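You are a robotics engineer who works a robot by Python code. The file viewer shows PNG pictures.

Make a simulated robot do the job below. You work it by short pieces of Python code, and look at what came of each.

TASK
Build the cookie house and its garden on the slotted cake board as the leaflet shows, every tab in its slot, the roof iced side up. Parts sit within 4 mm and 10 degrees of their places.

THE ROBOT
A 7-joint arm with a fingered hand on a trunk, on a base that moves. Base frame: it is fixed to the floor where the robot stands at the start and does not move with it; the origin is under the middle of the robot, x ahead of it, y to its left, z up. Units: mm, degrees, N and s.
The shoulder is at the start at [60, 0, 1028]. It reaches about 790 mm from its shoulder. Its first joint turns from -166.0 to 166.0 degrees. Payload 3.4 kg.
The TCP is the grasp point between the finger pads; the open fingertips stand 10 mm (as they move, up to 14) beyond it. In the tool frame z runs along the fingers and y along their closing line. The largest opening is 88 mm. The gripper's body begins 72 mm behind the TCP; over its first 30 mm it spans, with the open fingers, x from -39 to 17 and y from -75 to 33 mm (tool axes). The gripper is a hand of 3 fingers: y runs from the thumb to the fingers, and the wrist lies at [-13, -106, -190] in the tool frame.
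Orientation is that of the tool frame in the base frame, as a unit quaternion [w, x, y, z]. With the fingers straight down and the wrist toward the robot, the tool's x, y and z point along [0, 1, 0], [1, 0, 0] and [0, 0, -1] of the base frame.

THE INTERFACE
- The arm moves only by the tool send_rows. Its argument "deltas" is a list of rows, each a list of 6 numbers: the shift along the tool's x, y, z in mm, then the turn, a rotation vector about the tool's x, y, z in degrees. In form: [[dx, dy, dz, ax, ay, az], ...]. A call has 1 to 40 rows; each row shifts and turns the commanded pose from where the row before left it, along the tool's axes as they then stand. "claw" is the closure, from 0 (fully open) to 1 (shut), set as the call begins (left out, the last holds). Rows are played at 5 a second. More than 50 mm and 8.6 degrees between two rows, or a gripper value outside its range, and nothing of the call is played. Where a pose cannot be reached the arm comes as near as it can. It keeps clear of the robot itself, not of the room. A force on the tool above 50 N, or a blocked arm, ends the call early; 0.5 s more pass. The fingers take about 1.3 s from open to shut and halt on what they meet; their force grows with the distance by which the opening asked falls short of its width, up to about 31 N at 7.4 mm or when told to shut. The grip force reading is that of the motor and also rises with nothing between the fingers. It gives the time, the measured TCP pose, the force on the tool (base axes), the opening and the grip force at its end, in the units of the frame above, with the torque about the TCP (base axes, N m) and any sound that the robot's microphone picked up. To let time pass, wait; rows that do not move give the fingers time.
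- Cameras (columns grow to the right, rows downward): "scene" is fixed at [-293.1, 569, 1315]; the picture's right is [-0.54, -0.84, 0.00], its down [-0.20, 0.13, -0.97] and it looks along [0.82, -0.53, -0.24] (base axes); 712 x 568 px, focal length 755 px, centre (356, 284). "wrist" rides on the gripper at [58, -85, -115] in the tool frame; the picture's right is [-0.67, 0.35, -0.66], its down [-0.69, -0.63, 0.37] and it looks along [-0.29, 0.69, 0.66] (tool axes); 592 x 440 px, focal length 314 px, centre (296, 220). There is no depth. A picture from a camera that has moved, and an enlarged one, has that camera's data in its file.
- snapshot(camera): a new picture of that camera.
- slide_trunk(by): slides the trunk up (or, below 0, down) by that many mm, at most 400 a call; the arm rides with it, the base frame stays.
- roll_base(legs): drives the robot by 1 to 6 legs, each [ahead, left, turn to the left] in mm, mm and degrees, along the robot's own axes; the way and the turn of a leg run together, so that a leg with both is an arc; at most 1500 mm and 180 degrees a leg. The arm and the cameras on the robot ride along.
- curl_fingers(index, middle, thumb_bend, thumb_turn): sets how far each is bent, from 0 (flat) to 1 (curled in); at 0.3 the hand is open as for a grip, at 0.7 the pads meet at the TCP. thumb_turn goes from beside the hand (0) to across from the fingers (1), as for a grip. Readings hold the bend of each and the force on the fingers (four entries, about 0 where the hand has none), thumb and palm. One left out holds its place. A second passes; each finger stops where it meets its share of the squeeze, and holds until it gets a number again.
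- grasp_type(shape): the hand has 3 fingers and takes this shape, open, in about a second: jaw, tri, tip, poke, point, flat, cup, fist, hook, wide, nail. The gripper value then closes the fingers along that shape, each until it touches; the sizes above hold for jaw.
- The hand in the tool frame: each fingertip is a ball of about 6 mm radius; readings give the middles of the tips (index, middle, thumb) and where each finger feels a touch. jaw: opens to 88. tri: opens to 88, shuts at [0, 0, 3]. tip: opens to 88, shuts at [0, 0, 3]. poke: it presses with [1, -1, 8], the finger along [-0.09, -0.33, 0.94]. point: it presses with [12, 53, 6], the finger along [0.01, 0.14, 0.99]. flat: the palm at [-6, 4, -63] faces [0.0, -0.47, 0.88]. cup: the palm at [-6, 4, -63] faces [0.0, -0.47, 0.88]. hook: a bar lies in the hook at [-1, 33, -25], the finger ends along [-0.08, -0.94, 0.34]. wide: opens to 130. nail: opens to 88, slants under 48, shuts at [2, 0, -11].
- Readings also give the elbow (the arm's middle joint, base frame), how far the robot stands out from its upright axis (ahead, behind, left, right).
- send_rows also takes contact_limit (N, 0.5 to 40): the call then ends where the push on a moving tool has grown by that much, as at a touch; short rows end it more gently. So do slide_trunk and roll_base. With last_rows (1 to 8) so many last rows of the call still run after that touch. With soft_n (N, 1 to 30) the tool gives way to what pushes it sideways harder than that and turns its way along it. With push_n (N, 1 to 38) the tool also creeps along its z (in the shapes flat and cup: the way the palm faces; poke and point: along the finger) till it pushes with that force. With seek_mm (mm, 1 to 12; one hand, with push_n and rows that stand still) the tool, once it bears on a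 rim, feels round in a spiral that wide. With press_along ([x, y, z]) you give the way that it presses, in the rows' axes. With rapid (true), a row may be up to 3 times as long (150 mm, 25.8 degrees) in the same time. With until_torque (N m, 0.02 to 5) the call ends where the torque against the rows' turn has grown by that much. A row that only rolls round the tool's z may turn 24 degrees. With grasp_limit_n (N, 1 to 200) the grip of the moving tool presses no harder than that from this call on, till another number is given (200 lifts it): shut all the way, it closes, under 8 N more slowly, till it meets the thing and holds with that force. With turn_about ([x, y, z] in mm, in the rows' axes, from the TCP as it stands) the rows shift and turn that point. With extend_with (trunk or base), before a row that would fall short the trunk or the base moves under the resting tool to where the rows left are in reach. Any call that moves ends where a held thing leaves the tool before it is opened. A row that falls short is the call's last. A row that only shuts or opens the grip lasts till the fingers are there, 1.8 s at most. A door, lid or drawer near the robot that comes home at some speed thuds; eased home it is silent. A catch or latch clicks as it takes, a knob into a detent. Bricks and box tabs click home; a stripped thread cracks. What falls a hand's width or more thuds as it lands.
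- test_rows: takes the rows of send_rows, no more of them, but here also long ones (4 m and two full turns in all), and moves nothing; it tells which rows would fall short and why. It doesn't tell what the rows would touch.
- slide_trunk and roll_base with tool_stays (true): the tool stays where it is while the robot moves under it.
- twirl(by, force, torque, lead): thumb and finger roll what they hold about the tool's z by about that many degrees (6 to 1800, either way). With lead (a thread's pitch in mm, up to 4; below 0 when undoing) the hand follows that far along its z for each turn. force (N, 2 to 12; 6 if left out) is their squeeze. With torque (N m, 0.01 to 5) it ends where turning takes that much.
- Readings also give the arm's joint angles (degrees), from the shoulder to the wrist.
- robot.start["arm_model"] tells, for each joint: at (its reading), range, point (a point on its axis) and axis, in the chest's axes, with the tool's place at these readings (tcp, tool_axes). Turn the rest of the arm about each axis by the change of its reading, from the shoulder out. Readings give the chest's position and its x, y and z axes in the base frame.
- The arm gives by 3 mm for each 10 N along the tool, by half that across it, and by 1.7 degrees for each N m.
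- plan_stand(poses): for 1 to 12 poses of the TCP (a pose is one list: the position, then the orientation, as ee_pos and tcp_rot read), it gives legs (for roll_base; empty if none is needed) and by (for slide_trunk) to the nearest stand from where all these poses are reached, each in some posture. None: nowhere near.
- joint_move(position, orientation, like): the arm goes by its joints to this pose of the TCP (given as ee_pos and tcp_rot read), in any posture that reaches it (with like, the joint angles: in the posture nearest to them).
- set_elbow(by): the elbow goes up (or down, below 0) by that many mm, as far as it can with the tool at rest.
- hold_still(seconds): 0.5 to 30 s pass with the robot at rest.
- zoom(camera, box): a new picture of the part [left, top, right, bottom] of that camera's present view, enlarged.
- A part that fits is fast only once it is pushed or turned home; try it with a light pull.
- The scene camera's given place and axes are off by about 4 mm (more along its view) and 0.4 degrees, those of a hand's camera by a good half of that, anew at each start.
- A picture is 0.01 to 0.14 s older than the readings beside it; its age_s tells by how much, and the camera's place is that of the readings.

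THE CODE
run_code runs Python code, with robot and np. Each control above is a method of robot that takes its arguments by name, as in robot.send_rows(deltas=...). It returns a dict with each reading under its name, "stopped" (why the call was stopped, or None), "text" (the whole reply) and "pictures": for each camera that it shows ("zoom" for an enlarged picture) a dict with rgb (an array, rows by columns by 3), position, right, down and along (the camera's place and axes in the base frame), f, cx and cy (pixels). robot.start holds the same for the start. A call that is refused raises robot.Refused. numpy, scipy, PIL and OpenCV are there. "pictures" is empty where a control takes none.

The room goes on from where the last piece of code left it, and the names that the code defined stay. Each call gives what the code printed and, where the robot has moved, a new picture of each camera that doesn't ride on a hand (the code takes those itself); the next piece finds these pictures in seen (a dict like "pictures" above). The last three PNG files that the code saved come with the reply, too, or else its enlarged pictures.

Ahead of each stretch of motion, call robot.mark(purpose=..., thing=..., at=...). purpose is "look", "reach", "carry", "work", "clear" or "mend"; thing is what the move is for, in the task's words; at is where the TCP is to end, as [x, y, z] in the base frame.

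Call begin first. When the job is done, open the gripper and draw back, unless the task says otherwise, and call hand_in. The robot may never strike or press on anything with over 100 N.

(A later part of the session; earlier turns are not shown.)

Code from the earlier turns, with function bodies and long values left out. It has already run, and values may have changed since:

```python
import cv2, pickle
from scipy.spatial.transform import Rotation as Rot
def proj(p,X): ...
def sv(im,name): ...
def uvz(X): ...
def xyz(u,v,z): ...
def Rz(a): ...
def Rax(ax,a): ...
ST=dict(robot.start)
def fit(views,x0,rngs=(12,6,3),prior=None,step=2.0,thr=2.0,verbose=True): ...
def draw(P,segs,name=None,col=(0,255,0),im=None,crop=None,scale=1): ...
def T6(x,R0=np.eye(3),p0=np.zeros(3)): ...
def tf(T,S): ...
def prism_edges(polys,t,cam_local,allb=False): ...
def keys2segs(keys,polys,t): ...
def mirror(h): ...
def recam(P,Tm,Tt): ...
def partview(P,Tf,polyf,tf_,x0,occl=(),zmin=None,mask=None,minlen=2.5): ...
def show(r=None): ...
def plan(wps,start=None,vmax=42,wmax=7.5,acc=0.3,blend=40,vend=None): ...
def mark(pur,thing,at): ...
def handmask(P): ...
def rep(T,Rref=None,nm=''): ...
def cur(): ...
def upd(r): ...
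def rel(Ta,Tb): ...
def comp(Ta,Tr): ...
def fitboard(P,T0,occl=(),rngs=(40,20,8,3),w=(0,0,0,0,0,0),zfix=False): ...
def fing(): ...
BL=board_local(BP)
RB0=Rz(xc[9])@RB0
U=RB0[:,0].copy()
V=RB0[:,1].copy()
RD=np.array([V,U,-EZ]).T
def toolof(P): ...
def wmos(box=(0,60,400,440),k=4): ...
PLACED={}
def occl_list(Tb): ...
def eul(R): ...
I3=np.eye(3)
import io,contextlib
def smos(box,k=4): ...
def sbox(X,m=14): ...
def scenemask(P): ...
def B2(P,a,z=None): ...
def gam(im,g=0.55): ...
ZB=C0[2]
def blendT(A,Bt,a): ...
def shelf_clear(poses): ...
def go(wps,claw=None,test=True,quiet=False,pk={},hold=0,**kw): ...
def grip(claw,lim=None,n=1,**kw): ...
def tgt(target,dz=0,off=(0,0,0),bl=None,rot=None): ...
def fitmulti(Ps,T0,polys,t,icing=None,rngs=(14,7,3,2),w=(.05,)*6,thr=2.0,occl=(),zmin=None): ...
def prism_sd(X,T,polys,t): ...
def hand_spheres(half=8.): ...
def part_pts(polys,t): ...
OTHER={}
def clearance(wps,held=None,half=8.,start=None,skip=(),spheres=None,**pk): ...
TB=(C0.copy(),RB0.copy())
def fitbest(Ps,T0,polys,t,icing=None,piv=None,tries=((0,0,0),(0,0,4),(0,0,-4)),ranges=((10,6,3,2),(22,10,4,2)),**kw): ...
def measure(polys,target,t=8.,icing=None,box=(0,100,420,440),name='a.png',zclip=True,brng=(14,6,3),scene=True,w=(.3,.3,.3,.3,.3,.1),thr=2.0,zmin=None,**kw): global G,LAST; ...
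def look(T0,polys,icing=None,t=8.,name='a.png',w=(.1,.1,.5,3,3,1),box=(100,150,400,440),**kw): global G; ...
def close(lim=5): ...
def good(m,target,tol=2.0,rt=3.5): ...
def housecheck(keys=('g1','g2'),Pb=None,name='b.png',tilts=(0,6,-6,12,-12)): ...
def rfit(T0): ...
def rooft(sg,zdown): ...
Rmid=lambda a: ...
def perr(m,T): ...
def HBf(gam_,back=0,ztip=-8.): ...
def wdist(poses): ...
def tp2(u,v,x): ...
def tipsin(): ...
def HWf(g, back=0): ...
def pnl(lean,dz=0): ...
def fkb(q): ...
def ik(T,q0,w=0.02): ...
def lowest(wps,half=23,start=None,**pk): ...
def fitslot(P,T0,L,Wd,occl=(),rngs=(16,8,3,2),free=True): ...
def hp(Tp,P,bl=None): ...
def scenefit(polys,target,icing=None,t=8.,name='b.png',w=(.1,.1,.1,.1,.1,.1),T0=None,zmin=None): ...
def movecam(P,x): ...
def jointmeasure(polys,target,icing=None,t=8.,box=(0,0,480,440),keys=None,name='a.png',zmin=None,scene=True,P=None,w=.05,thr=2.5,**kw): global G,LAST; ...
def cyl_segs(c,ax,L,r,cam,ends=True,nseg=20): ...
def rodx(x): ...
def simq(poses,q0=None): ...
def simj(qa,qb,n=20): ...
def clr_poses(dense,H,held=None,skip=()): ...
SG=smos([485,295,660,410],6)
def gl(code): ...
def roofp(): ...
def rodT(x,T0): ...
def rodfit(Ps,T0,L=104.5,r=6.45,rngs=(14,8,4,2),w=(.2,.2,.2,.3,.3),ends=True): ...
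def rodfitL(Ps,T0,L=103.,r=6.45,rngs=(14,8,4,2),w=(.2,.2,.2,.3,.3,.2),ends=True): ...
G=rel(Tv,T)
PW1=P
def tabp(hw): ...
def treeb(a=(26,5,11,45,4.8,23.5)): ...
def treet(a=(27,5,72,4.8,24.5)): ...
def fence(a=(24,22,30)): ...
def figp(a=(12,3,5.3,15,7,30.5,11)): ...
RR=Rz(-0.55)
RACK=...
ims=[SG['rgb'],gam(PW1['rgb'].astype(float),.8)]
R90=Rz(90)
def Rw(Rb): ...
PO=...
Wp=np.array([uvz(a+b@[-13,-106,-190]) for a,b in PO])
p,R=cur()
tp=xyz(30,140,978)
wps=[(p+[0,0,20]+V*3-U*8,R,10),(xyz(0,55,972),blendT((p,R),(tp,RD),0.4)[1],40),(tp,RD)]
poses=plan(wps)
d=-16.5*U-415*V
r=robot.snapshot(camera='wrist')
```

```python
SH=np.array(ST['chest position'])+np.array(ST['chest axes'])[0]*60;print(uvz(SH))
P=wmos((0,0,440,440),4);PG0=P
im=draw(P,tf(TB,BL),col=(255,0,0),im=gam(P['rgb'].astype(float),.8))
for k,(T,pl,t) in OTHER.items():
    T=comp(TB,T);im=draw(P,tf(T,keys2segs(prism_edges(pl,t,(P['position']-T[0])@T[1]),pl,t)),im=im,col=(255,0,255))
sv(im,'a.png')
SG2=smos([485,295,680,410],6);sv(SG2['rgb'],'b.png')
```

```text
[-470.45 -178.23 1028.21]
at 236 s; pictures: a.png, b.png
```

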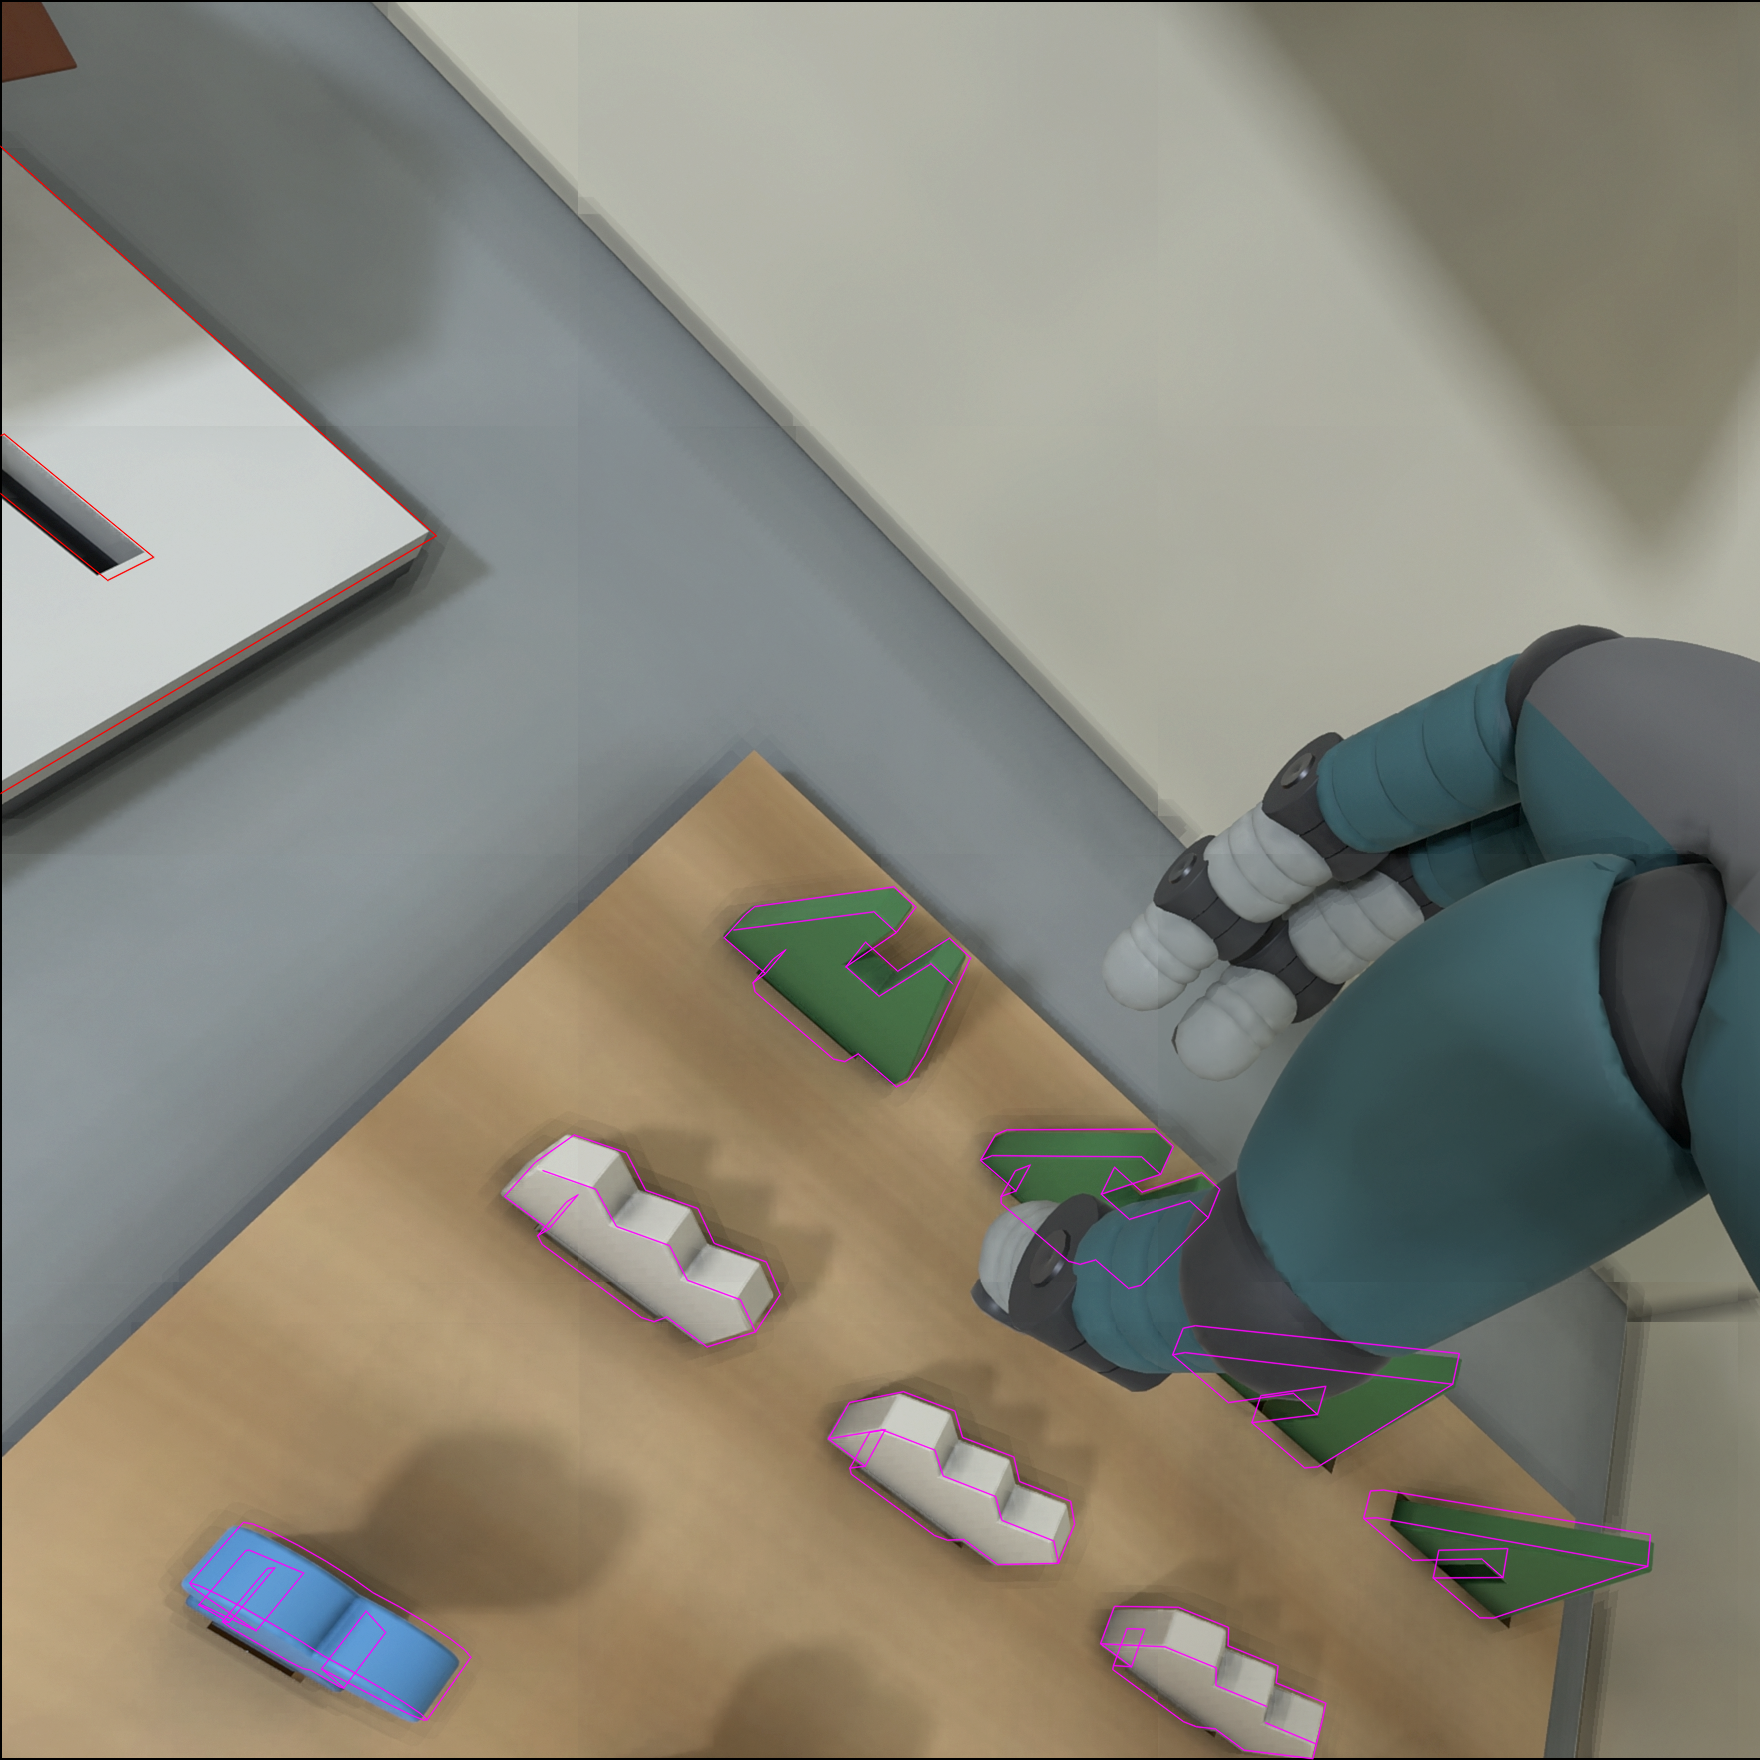

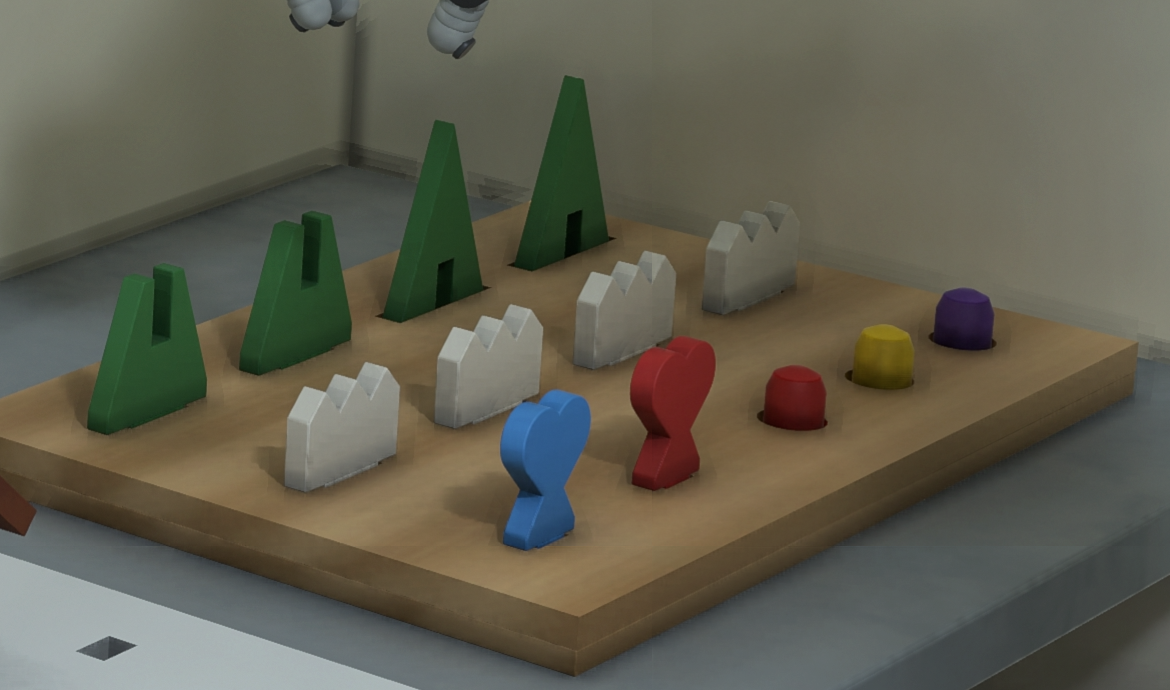

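```python
def shapefit(Ps,T0,shapef,a0,wa=0.3,wp=(.1,.1,.3,.5,.5,.5),rngs=(10,6,3,2),zmin=ZB+2,occl=(),t=8.):
    a0=np.array(a0,float);n=len(a0);Tf=lambda x:T6(x[:6],T0[1],T0[0]);x=np.zeros(6+n)
    for rg in(rngs[:2],rngs[2:]):
        vs=[partview(Q,Tf,lambda x:shapef(a0+x[6:]),lambda x:t,x,occl=occl,zmin=zmin,mask=Q.get('mask')) for Q in Ps]
        x=fit(vs,x,rg,step=1.,prior=lambda x:np.r_[x[:6]*np.array(wp),x[6:]*wa],verbose=rg[-1]==rngs[-1])
    shapefit.segs=[v['segs'](x) for v in vs];return Tf(x),a0+x[6:]
def crop(P,segs,m=60,g=.8,mx=700):
    im=draw(P,segs,im=gam(P['rgb'].astype(float),g));uv=proj(P,segs.reshape(-1,3));l,t=np.maximum(uv.min(0)-m,0).astype(int);r,b=(uv.max(0)+m).astype(int);im=im[t:b,l:r]
    f=mx/im.shape[0];return cv2.resize(im,None,fx=f,fy=f,interpolation=cv2.INTER_CUBIC if f>1 else cv2.INTER_AREA)
def hs(ims,name): 
    h=max(i.shape[0] for i in ims);sv(np.hstack([np.pad(i,((0,h-i.shape[0]),(0,0),(0,0))) for i in ims]),name)
def wall_clear(poses):
    d=1e9
    for p_,R_ in poses:
        for loc,rad in(((-13,-106,-190),55),((-13,-64,-134),45),((-10,-25,-90),45),((58,-85,-115),30),((0,30,-40),30)):
            w=uvz(p_+R_@np.array(loc,float));d=min(d,w[1]+598-rad,215-w[0]-rad)
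    return d
T,a=shapefit([PG0,SG2],comp(TB,OTHER['tb1'][0]),treeb,(26,5,11,45,4.8,23.5),wp=(.1,.1,1,1,1,1));rep(T);print(a)
hs([crop(PG0,shapefit.segs[0]),crop(SG2,shapefit.segs[1])],'a.png');Ttb=T;ATB=a
```

```text
fit n,med|r|,inl: [(212, 0.27, 190), (180, 0.17, 167)]
 uvz [  79.39 -264.91  836.8 ] rot [-0.28 -0.4  -0.72]
[25.76  5.09 10.07 45.26  4.92 23.84]
at 236 s; pictures: a.png
```

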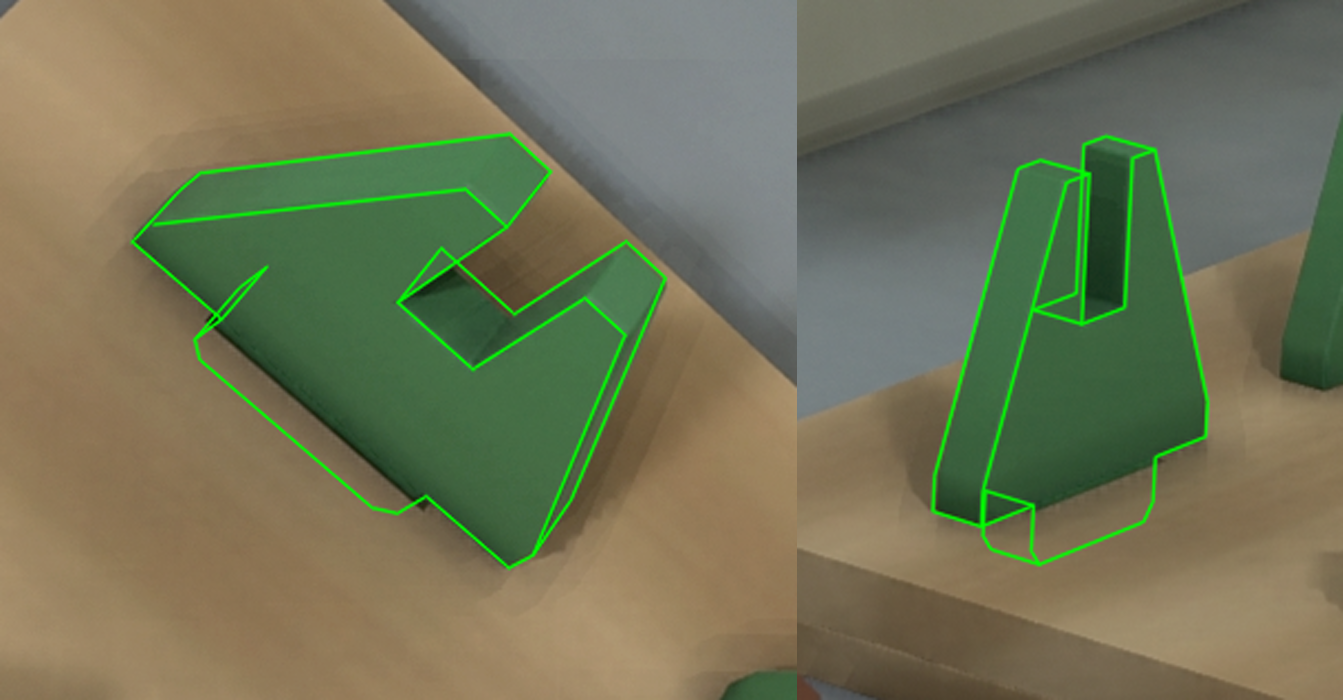

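```python
GR=np.array([[0,1,0],[1,0,0],[0,0,-1.]])
def grasp_pose(T,gz,gx=-1.,lean=0.,gy=-1.):
    R_=T[1]@Rot.from_rotvec([np.radians(lean),0,0]).as_matrix()@GR.T
    return T[0]+T[1]@[0,0,gz]-R_@np.array([gx,gy,0.]),R_
TREEB=treeb(ATB)
Tt0=(Ttb[0],RB0@Rz(-0.6));g=grasp_pose(Tt0,19.5);print(uvz(g[0]))
OTHER['tb1']=(rel(TB,Tt0),TREEB,8.)
wps=[(g[0]+[0,0,62],g[1],28),g]
clearance(wps,half=21,vmax=30)
go(wps,pk=dict(vmax=30,acc=.2));fing()
P=wmos((100,150,400,440),4)
T,a=shapefit([P],Tt0,treeb,ATB,wa=1.,wp=(.1,.1,.5,2,2,.5));rep(T);print(a,rel(toolof(P),T)[0])
sv(crop(P,shapefit.segs[0],m=150,mx=900),'a.png');sv(gam(P['rgb'].astype(float),.7),'b.png')
```

```text
[  80.4  -263.92  856.3 ]
  clearance (hand,part) {'tb1': (9.5, 99.0)} shelf 41 rows 8
t 238.0 stop: None | uvz [  80.92 -264.37  857.13] F(uvz) [-0.47 -0.31 -0.2 ] Tq [ 0.03 -0.03  0.02] w 30.0 gf 0.1 q [ -3.  39.  -4.  89.  32.  18. -39.] {}
   rows 10 err [ 0.52 -0.46  0.83] [0.07 0.03 0.23] shelf 41
   tips [[4.3, 21.0, 3.7], [-9.0, 22.6, 3.8], [0.1, -22.0, 3.1]] ff [0.0, 0.0, 0.0, 0.0, 0.1, 0.1] touch None bend [0.56, 0.56, 0.56, 1.0] w 30.0 gf 0.1
  fit n,med|r|,inl: [(73, 0.24, 64)]
 uvz [  80.18 -264.58  836.86] rot [-0.04 -0.01 -0.62]
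[25.74  5.51 10.26 45.34  5.08 23.35] [-0.39 -1.02 20.31]
at 238 s; pictures: scene, a.png, b.png
```

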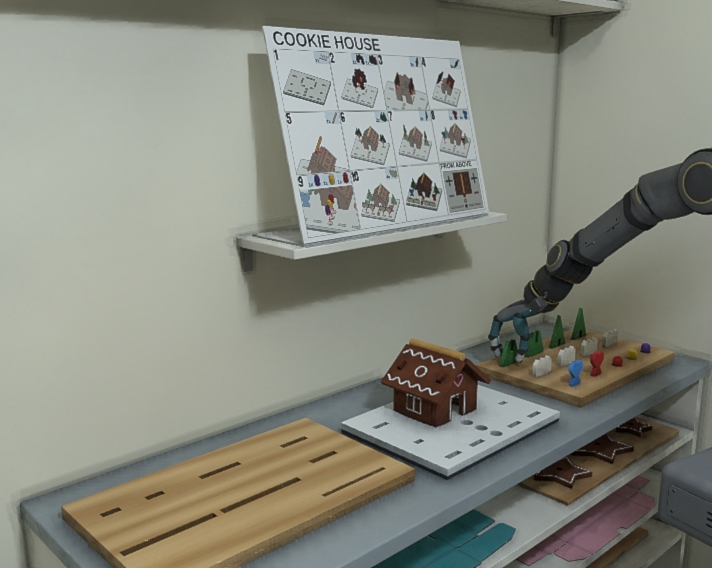

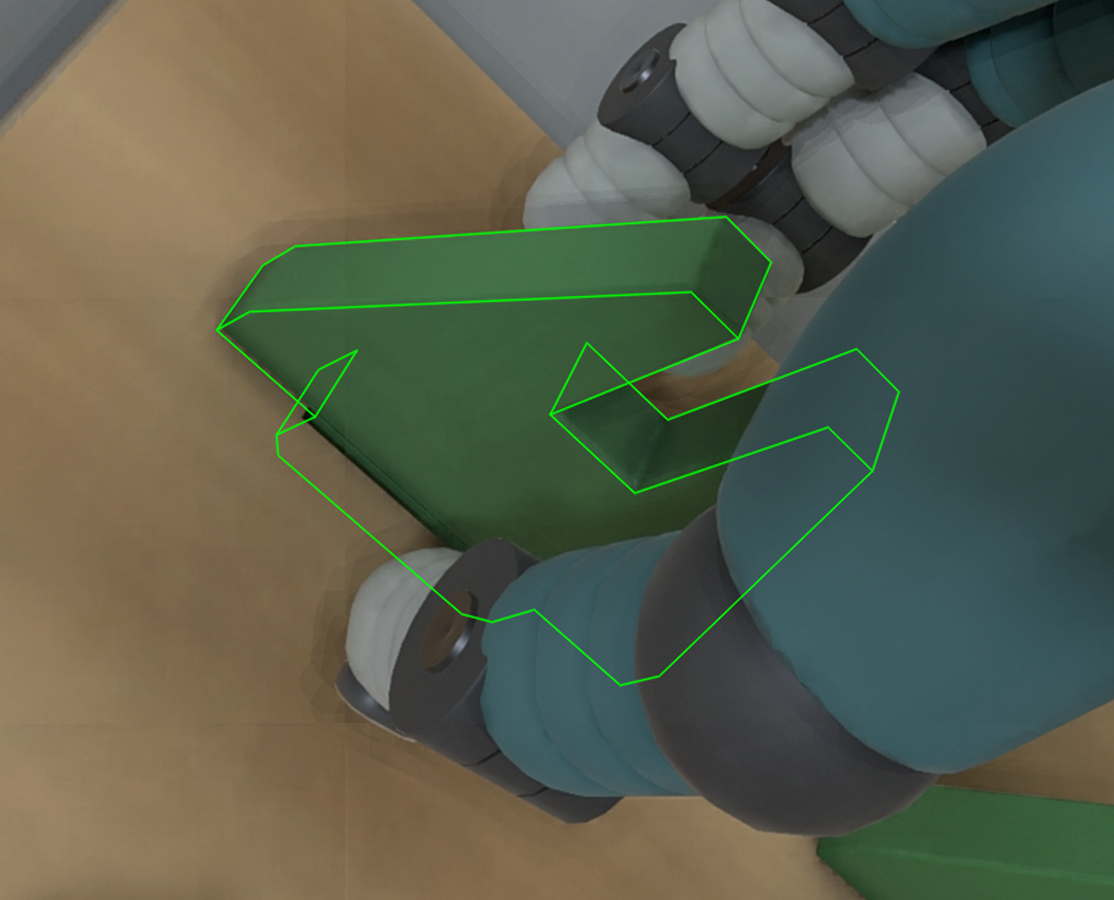

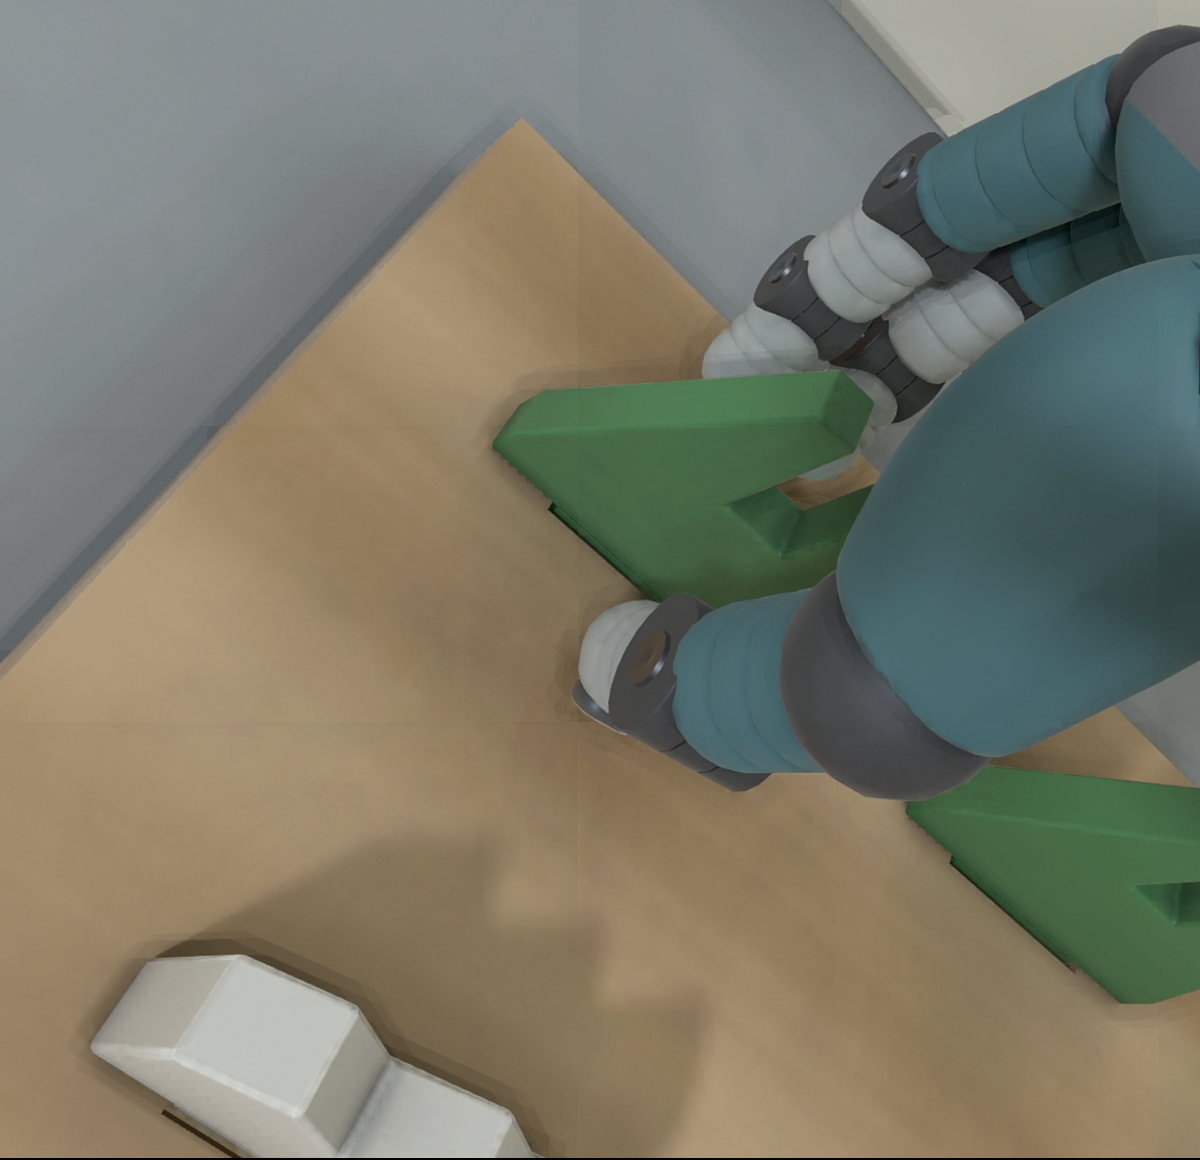

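```python
ATB=np.array([25.75,5.3,10.2,45.3,4.95,23.6]);TREEB=treeb(ATB)
close(5)
T=look(T,TREEB,name=None,w=(.1,.1,.5,1,1,.5));OTHER.pop('tb1')
sv(crop(look.P,fitmulti.segs[0],m=100,mx=700),'a.png')
TL1=(np.array([55.,102.,0.5]),I3)
p,R=cur();hv=tgt(TL1,22)
wps=[(p+[0,0,32],R,16),(xyz(22,-110,986),RD,70),(xyz(22,75,986),RD,50),(hv[0]+[0,0,40],hv[1],30),hv]
print(simq(plan(wps))[::3].round(0));clearance(wps,(TREEB,8.),half=9);print(wall_clear(plan(wps)))
```

```text
t 239.6 stop: None | uvz [  80.66 -264.17  856.71] F(uvz) [1.02 0.   0.  ] Tq [ 0.   -0.03  0.01] w 1.2 gf 4.7 q [ -3.  39.  -4.  89.  32.  18. -39.] {}
   tips [[5.3, 7.0, 3.3], [-8.6, 5.6, 5.2], [0.2, -9.9, 2.8]] ff [3.0, 3.6, 0.0, 0.0, 5.6, 0.0] touch [[4.8, 1.9, 4.7], [-9.7, 1.7, 4.8], [-0.1, -5.6, 2.5]] bend [0.69, 0.69, 0.67, 1.0] w 1.2 gf 4.7
  score 28 sd [1.16 0.17 1.24 0.43 0.58 0.65]
 uvz [  79.7  -264.49  837.06] rot [ 1.48 -1.49 -2.  ]
  G [-0.17 -1.6  20.12]
[[ -3.  38.  -5.  89.  32.  19. -38.   0.]
 [-11.  30. -10.  93.  27.  22. -30.   0.]
 [-34.  18. -22. 101.  11.  26.  -5.   0.]
 [-55.  19. -28.  96.  -5.  32.  23.   0.]
 [-63.  31. -28.  81.  -6.  38.  35.   0.]
 [-59.  47. -24.  70.  -4.  36.  35.   0.]]
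  clearance (hand,part) {'wl': (36.0, 24.2), 'ra': (41.5, 21.6), 'rb': (22.1, 10.2), 'rod': (29.6, 9.6)} shelf 34 rows 18
74.3301180318502
at 240 s; pictures: scene, a.png
```

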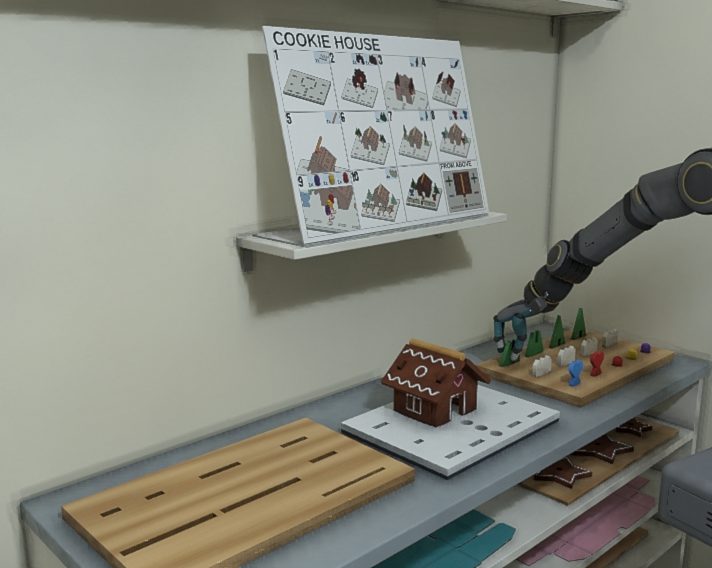

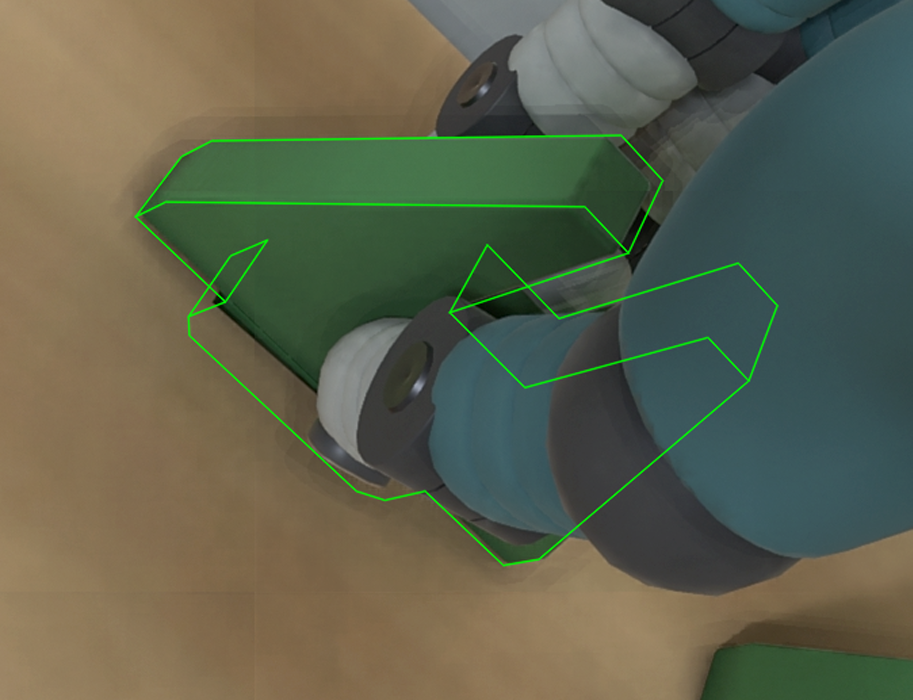

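```python
G=(G[0],blendT((G[0],GR),G,0.5)[1]);hv=tgt(TL1,20)
wps=[(p+[0,0,32],R,16),(xyz(20,-115,993),RD,70),(xyz(20,85,993),RD,50),(hv[0]+[0,0,45]+V*4,hv[1],30),hv]
clearance(wps,(TREEB,8.),half=9)
mark('carry','tree bottom',tgt(TL1)[0])
go(wps,pk=dict(acc=.25));fing()
m=jointmeasure(TREEB,TL1,box=(0,60,480,440),keys=['rb'],name='a.png')
```

```text
clearance (hand,part) {'rb': (21.3, 13.4), 'rod': (36.5, 16.7)} shelf 33 rows 18
t 243.8 stop: None | uvz [ 57.24 102.62 876.65] F(uvz) [-0.35  0.27 -0.6 ] Tq [-0.    0.03  0.  ] w 1.9 gf 5.5 q [-60.  49. -25.  72.  -4.  32.  38.] {}
   rows 19 err [0.37 0.19 0.11] [-0.26  0.01 -0.1 ] shelf 33
   tips [[5.9, 6.0, 3.1], [-9.4, 5.4, 4.6], [1.5, -10.2, 3.9]] ff [3.8, 2.6, 0.0, 0.0, 6.5, 0.1] touch [[5.6, 1.7, 4.2], [-9.9, 0.6, 4.1], [1.2, -5.7, 2.6]] bend [0.7, 0.7, 0.66, 1.0] w 1.9 gf 5.5
  score 51 sd [0.38 0.08 0.58 0.32 0.52 0.38]
  fit n,med|r|,inl: [(150, 0.06, 147), (36, 0.16, 36), (44, 0.48, 33), (33, 0.29, 28), (47, 0.37, 37)]
  cam corr [-1.    0.52  0.56] [-0.09  0.17 -0.11]  G [ 0.25 -2.61 20.08] dG [ 0.42 -1.01 -0.04] [-0.72 -0.6  -4.64]
  part-target [-0.46  0.03 20.57] rot [-1.12 -0.4  -4.84]
  true-cmd [ 0.62 -0.25  0.51]
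at 244 s; pictures: scene, a.png
```

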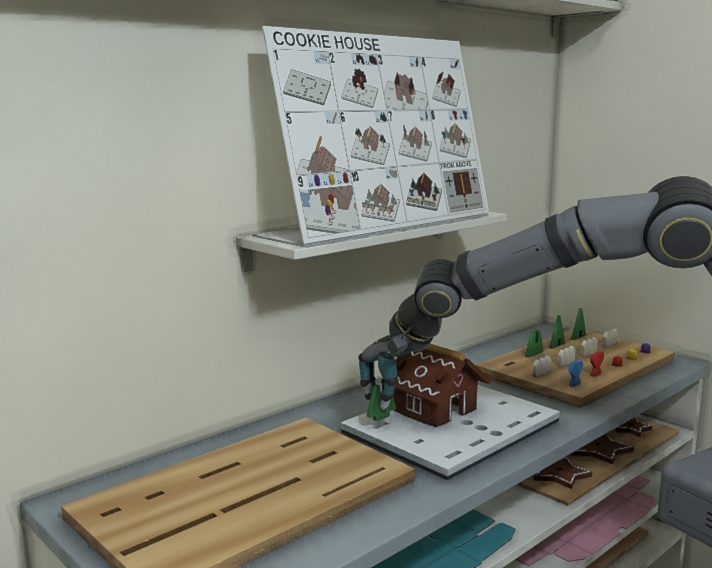

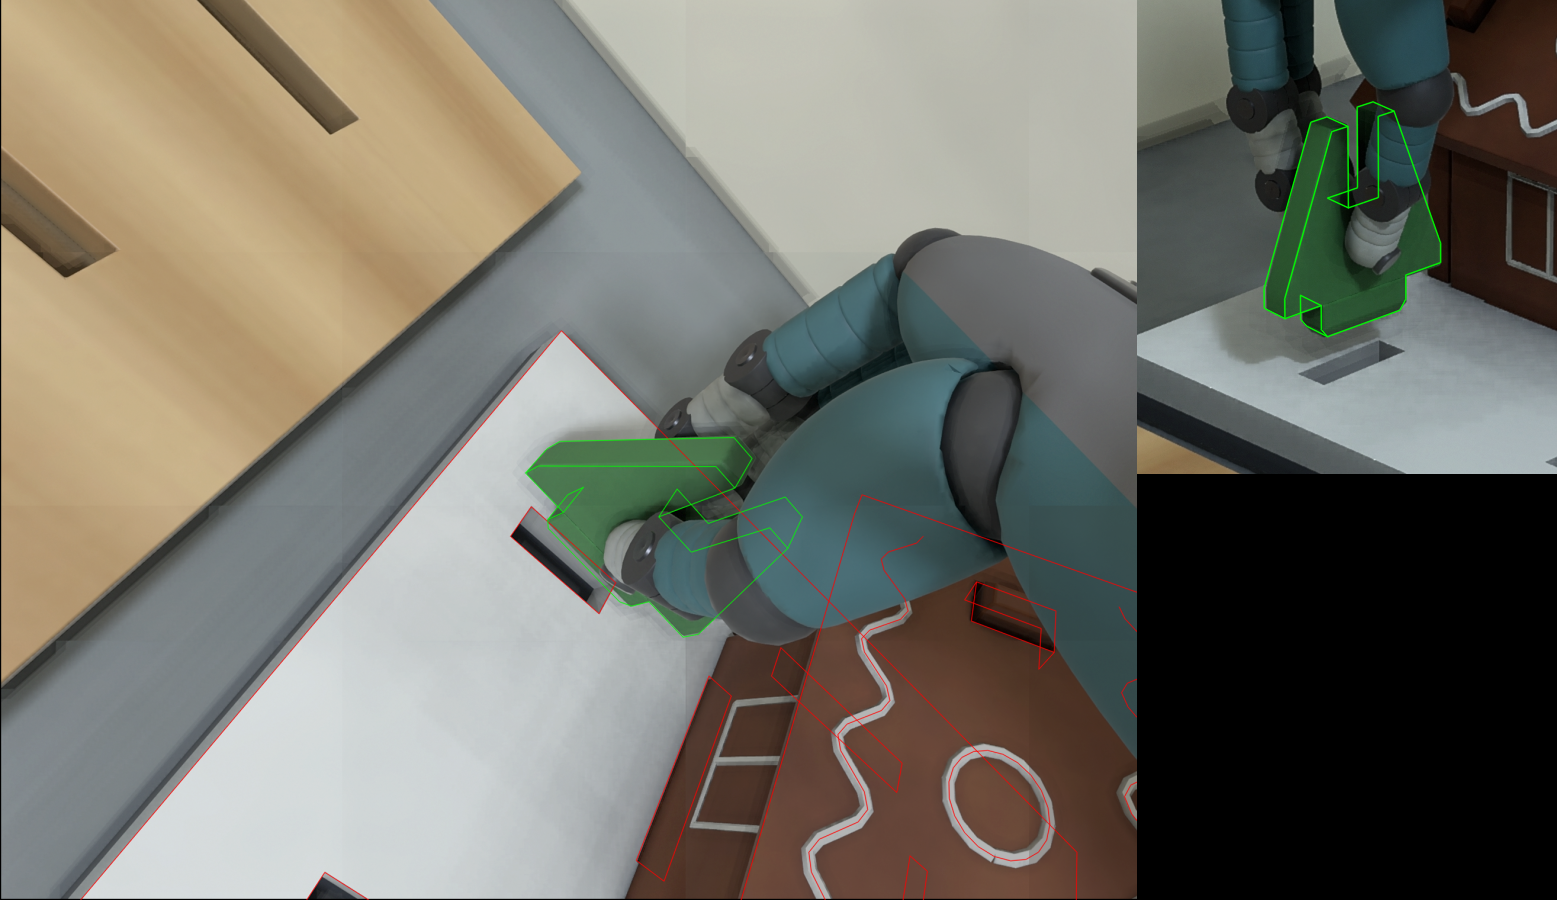

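```python
def descend(target,mid=12,lim=2.2,vmax=3,low=-1.5):
    r=go([tgt(target,mid,bl=2),tgt(target,low)],pk=dict(vmax=vmax,wmax=2),contact_limit=lim,quiet=True);show();fing();return r
_upd=upd
def upd(r):
    for k in [k for k in ST if k.startswith('stopped in')]: ST.pop(k)
    with contextlib.redirect_stdout(io.StringIO()) as f: _upd(r)
    for ln in f.getvalue().split('\n'):
        if ln.strip() and 'stopped in row' not in ln: print(ln)
    return r
descend(TL1)
m=jointmeasure(TREEB,TL1,box=(0,60,480,440),keys=['rb'],name='a.png')
```

```text
t 246.3 stop: stopped in row 9: the force on the tool changed by as much as was asked; the commanded pose now lies on the row's line, as far along as the tool got | uvz [ 59.3  101.74 856.09] F(uvz) [-0.47  1.22  0.3 ] Tq [-0.01  0.02  0.  ] w 2.2 gf 4.8 q [-56.  50. -20.  73.  -2.  27.  31.] {}
   tips [[5.9, 6.0, 3.1], [-9.4, 5.4, 4.6], [1.2, -11.4, 1.9]] ff [3.9, 2.6, 0.0, 0.0, 7.0, 0.0] touch [[5.8, 1.9, 3.6], [-8.4, 1.1, 4.2], [0.8, -6.9, 2.7]] bend [0.7, 0.7, 0.66, 1.0] w 2.2 gf 4.8
  score 27 sd [1.49 0.13 1.79 0.87 2.04 0.91]
  fit n,med|r|,inl: [(114, 0.07, 111), (52, 0.26, 50), (26, 2.47, 4), (34, 0.13, 32), (25, 0.48, 20)]
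  cam corr [-1.5   0.14  1.19] [-0.03  0.09  0.03]  G [ 0.6  -3.64 22.42] dG [ 0.35 -1.03  2.34] [ 4.02 11.07 -1.74]
  part-target [-0.63 -0.41 -0.79] rot [ 4.04 11.17 -1.78]
at 246 s; pictures: scene, a.png
```

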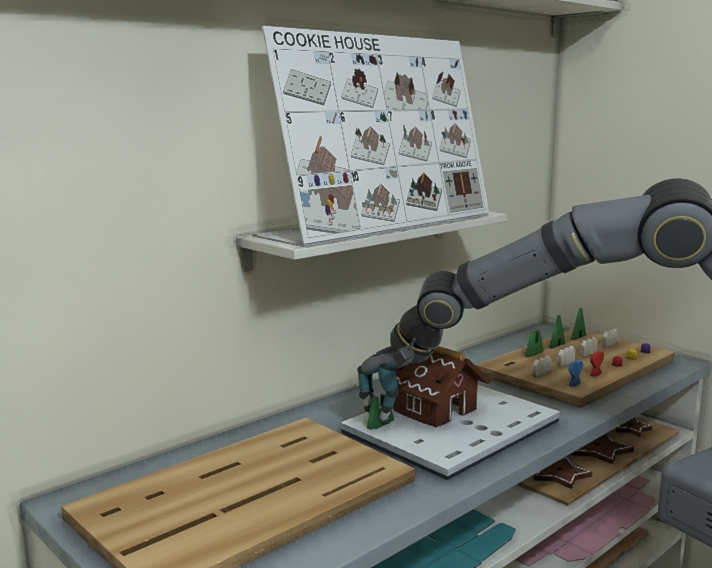

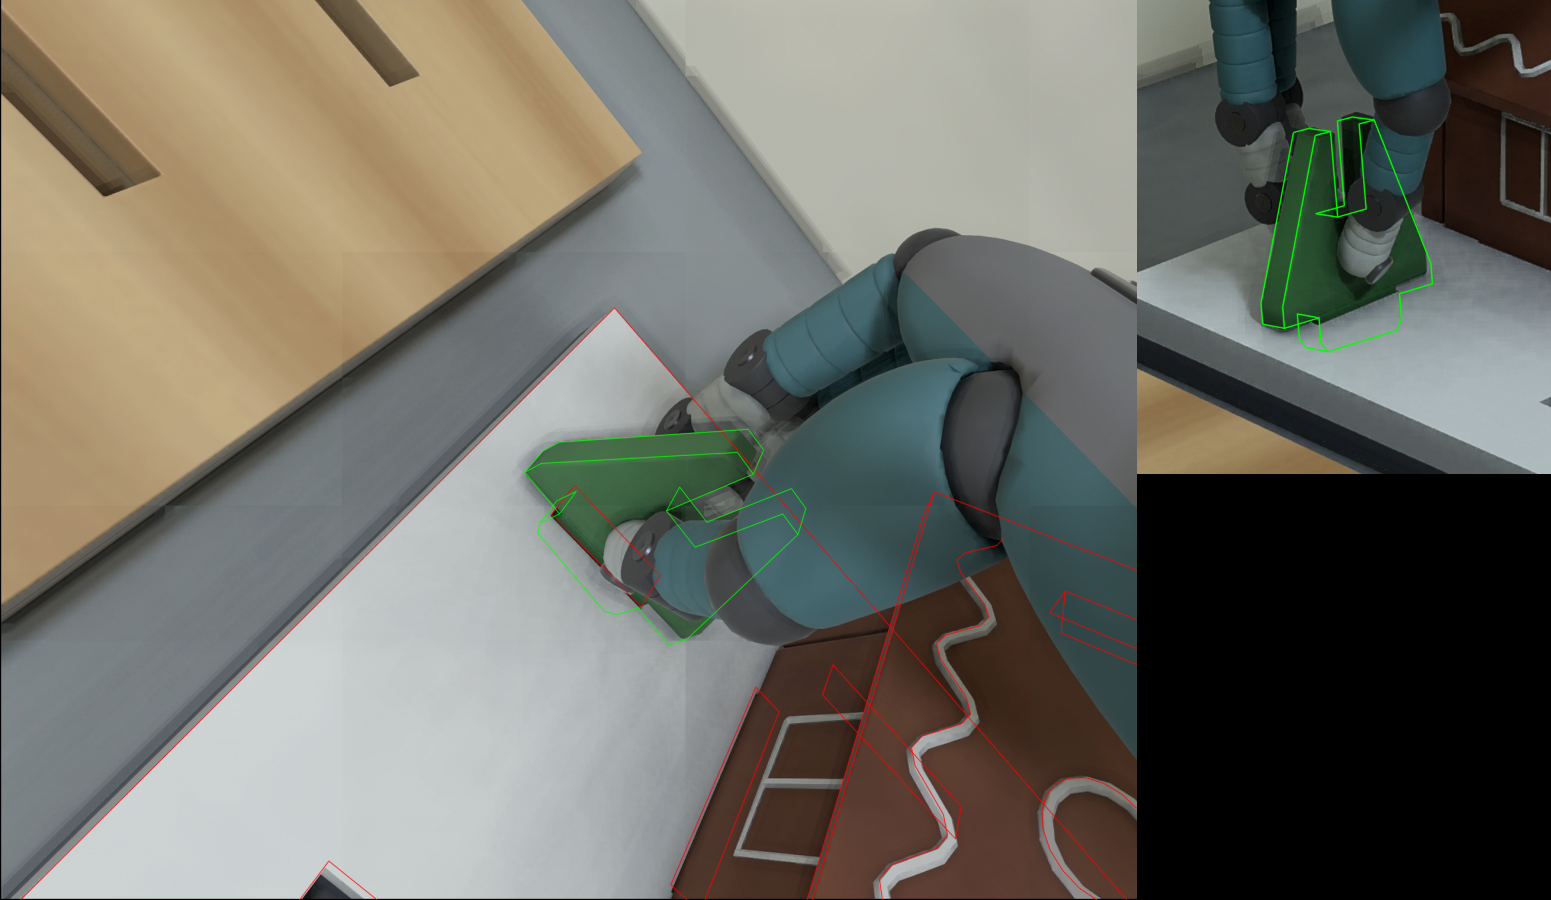

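```python
_handmask=handmask
def handmask(P):
    im=P['rgb'].astype(int);r,g,b=im[...,0],im[...,1],im[...,2]
    m=((g>r+14)&(b>r+14)&(abs(g-b)<0.22*g+3)&(r<0.72*g)).astype(np.uint8)
    m=cv2.morphologyEx(m,cv2.MORPH_OPEN,np.ones((5,5),np.uint8))
    k=P['f']/314.4 if P.get('cam')=='wrist' else 2.
    m=cv2.dilate(m,np.ones((int(3*k)|1,)*2,np.uint8))
    p,R=P['tcp'];tips=P.get('tips',ST['fingertips']);side=((P['position']-p)@R)[1]
    for t in (tips[2:] if side<0 else tips[:2]):
        for back,rad in((0,8),(7,9),(14,9.5),(22,9),(32,9.5)):
            X=p+R@(np.array(t)+[0,np.sign(t[1])*back*0.42,-back]);c=proj(P,X);z=(X-P['position'])@P['along']
            cv2.circle(m,(int(c[0]),int(c[1])),int(rad*P['f']/z),1,-1)
    return m>0
G=rel(cur(),comp(TB,TL1))
m=jointmeasure(TREEB,TL1,box=(0,60,480,440),keys=[],name=None,w=.3)
P=m['Pb'];T=m['T'];S=smos(sbox(tf(T,part_pts(TREEB,8.)),20),6);S['mask']=scenemask(S)
def psegs(Q,T,pl,t=8.): return tf(T,keys2segs(prism_edges(pl,t,(Q['position']-T[0])@T[1]),pl,t))
def shade(Q): 
    Q=dict(Q);Q['rgb']=np.where(Q['mask'][...,None],(Q['rgb']*[1,.6,.6]).astype(np.uint8),Q['rgb']);return Q
hs([crop(shade(P),psegs(P,T,TREEB)),crop(shade(S),psegs(S,T,TREEB))],'a.png')
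```

```text
score 67 sd [0.1  0.04 0.24 0.12 0.28 0.16]
  fit n,med|r|,inl: [(135, 0.07, 134), (69, 0.37, 54), (101, 0.39, 86)]
  cam corr [-0.55  0.02  0.13] [0.02 0.02 0.04]  G [ 0.43 -3.27 19.96] dG [-0.52 -0.28 -1.65] [0.46 4.16 0.08]
  part-target [ 0.79 -0.65  0.59] rot [0.5  4.1  0.09]
at 246 s; pictures: a.png
```

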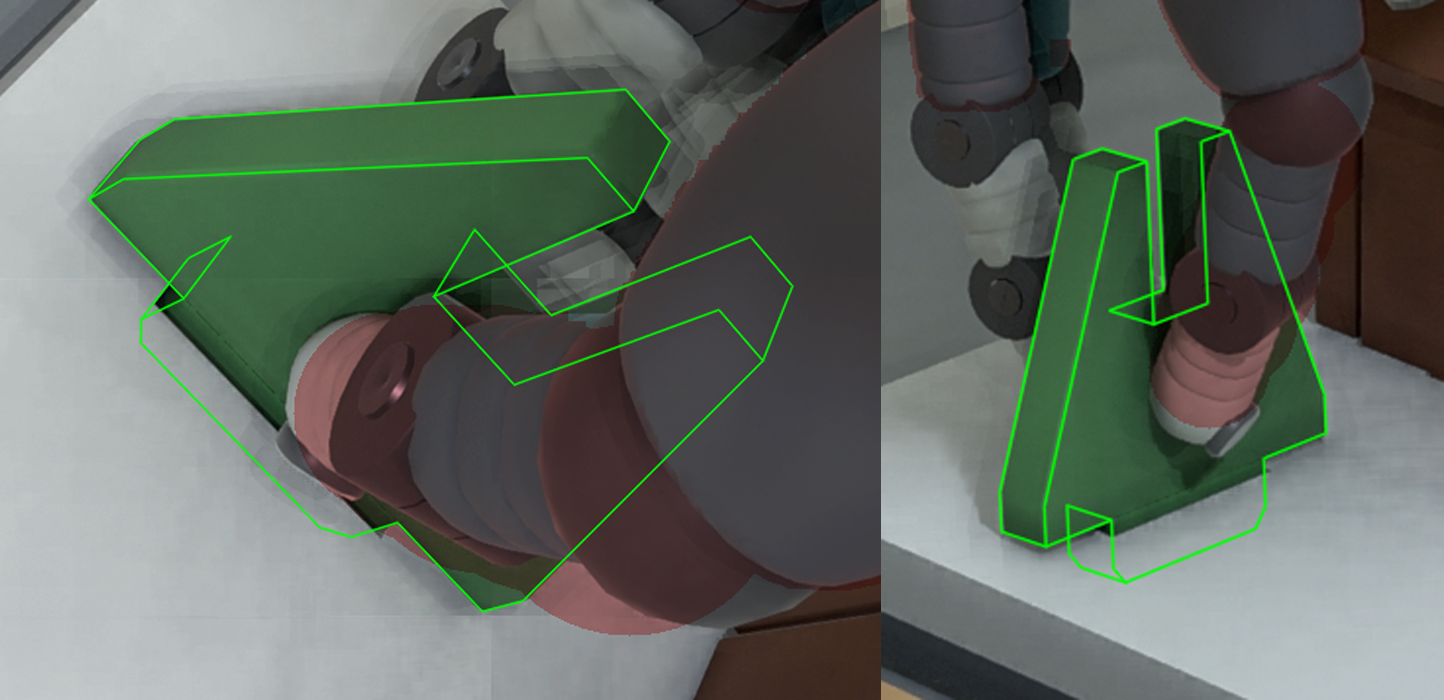

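```python
p,R=cur();mark('clear','tree bottom',p+[0,0,50])
grip(0.65)
def placed(key,pl,T0,name='a.png',box=(0,60,480,440),show_=True):
    P=wmos(box);Tb=fitboard(P,TB,occl=[(T0,pl,8.)]+occl_list(TB),rngs=(12,6,3),w=(.3,.3,.3,3,3,3));Pb=recam(P,Tb,TB)
    S=smos(sbox(tf(T0,part_pts(pl,8.)),20),6);S['mask']=scenemask(S)
    T=fitbest([Pb,S],T0,pl,8.,None,tries=((0,0,0),(0,4,0),(0,-4,0)),w=(.2,.2,.5,.3,.2,.3),occl=occl_list(TB),zmin=ZB+1.5);Tr=rel(TB,T)
    print('  ',key,Tr[0],eul(Tr[1]@rel(TB,T0)[1].T));PLACED[key]=(Tr,pl,8.)
    if name: hs([crop(Pb,psegs(Pb,T,pl),mx=500),crop(S,psegs(S,T,pl),mx=500)],name)
    return Tr
placed('tl',TREEB,comp(TB,TL1))
PG0['mask']=handmask(PG0);SG2['mask']=np.zeros(SG2['rgb'].shape[:2],bool)
ims=[]
for k,f,a0 in(('f1',fence,(24,22,30)),('f2',fence,(24,22,30)),('f3',fence,(24,22,30)),('blue',figp,(12,3,5.3,15,7,30.5,11)),('tt2',treet,(27,5,72,4.8,24.5)),('tt1',treet,(27,5,72,4.8,24.5)),('tb2',treeb,ATB)):
    T,a=shapefit([PG0,SG2],comp(TB,OTHER[k][0]),f,a0,wp=(.1,.1,2,1,1,1),wa=.3 if k!='tb2' else 30);print(k,a);rep(T)
    if k in('f1','blue','tt2'): ims+=[crop(PG0,shapefit.segs[0],m=25,mx=330),crop(SG2,shapefit.segs[1],m=25,mx=330)]
hs(ims,'b.png')
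```

```text
t 247.8 stop: None | uvz [ 59.48 101.36 856.81] F(uvz) [-0.31  0.47  0.4 ] Tq [-0.01 -0.03 -0.02] w 28.0 gf 0.0 q [-56.  50. -20.  73.  -2.  27.  31.] {}
   tips [[4.7, 21.3, 4.7], [-9.2, 21.9, 4.0], [0.3, -21.5, 2.6]] ff [0.1, 0.0, 0.0, 0.0, 0.1, 0.1] touch None bend [0.56, 0.55, 0.58, 1.0] w 28.0 gf 0.0
  fit n,med|r|,inl: [(121, 0.08, 118)]
  score 181 sd [0.1  0.05 0.06 0.08 0.15 0.11]
   tl [ 55.14 101.55   0.5 ] [ 0.29  0.53 -0.99]
  fit n,med|r|,inl: [(111, 0.21, 102), (133, 0.32, 120)]
f1 [23.78 22.18 30.54]
 uvz [   9.34 -263.73  835.66] rot [-0.22 -0.84 -0.67]
  fit n,med|r|,inl: [(115, 0.26, 99), (117, 0.42, 103)]
f2 [23.65 22.37 30.34]
 uvz [   7.88 -343.62  835.86] rot [-0.14 -0.19 -0.55]
  fit n,med|r|,inl: [(113, 0.4, 96), (124, 0.36, 113)]
f3 [23.07 23.15 30.68]
 uvz [   6.47 -422.93  835.82] rot [-0.24 -0.17 -1.02]
  fit n,med|r|,inl: [(76, 0.29, 68), (124, 0.26, 117)]
blue [12.27  4.28  5.06 15.07  7.58 31.66 10.21]
 uvz [ -60.79 -257.56  836.4 ] rot [-0.15 -0.18 -0.86]
  fit n,med|r|,inl: [(164, 0.4, 142), (155, 0.17, 136)]
tt2 [25.98  4.69 73.47  4.87 26.43]
 uvz [  74.78 -502.56  826.01] rot [-0.09 -0.31 -0.78]
  fit n,med|r|,inl: [(102, 0.09, 93), (203, 0.12, 201)]
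tt1 [25.49  4.46 71.22  4.61 25.14]
 uvz [  78.12 -426.42  825.93] rot [-0.27 -0.28 -1.54]
  fit n,med|r|,inl: [(113, 0.23, 107), (188, 0.15, 170)]
tb2 [25.75  5.3  10.19 45.3   4.98 23.6 ]
 uvz [  78.83 -345.72  836.33] rot [-0.61 -0.56 -0.55]
at 248 s; pictures: scene, a.png
```

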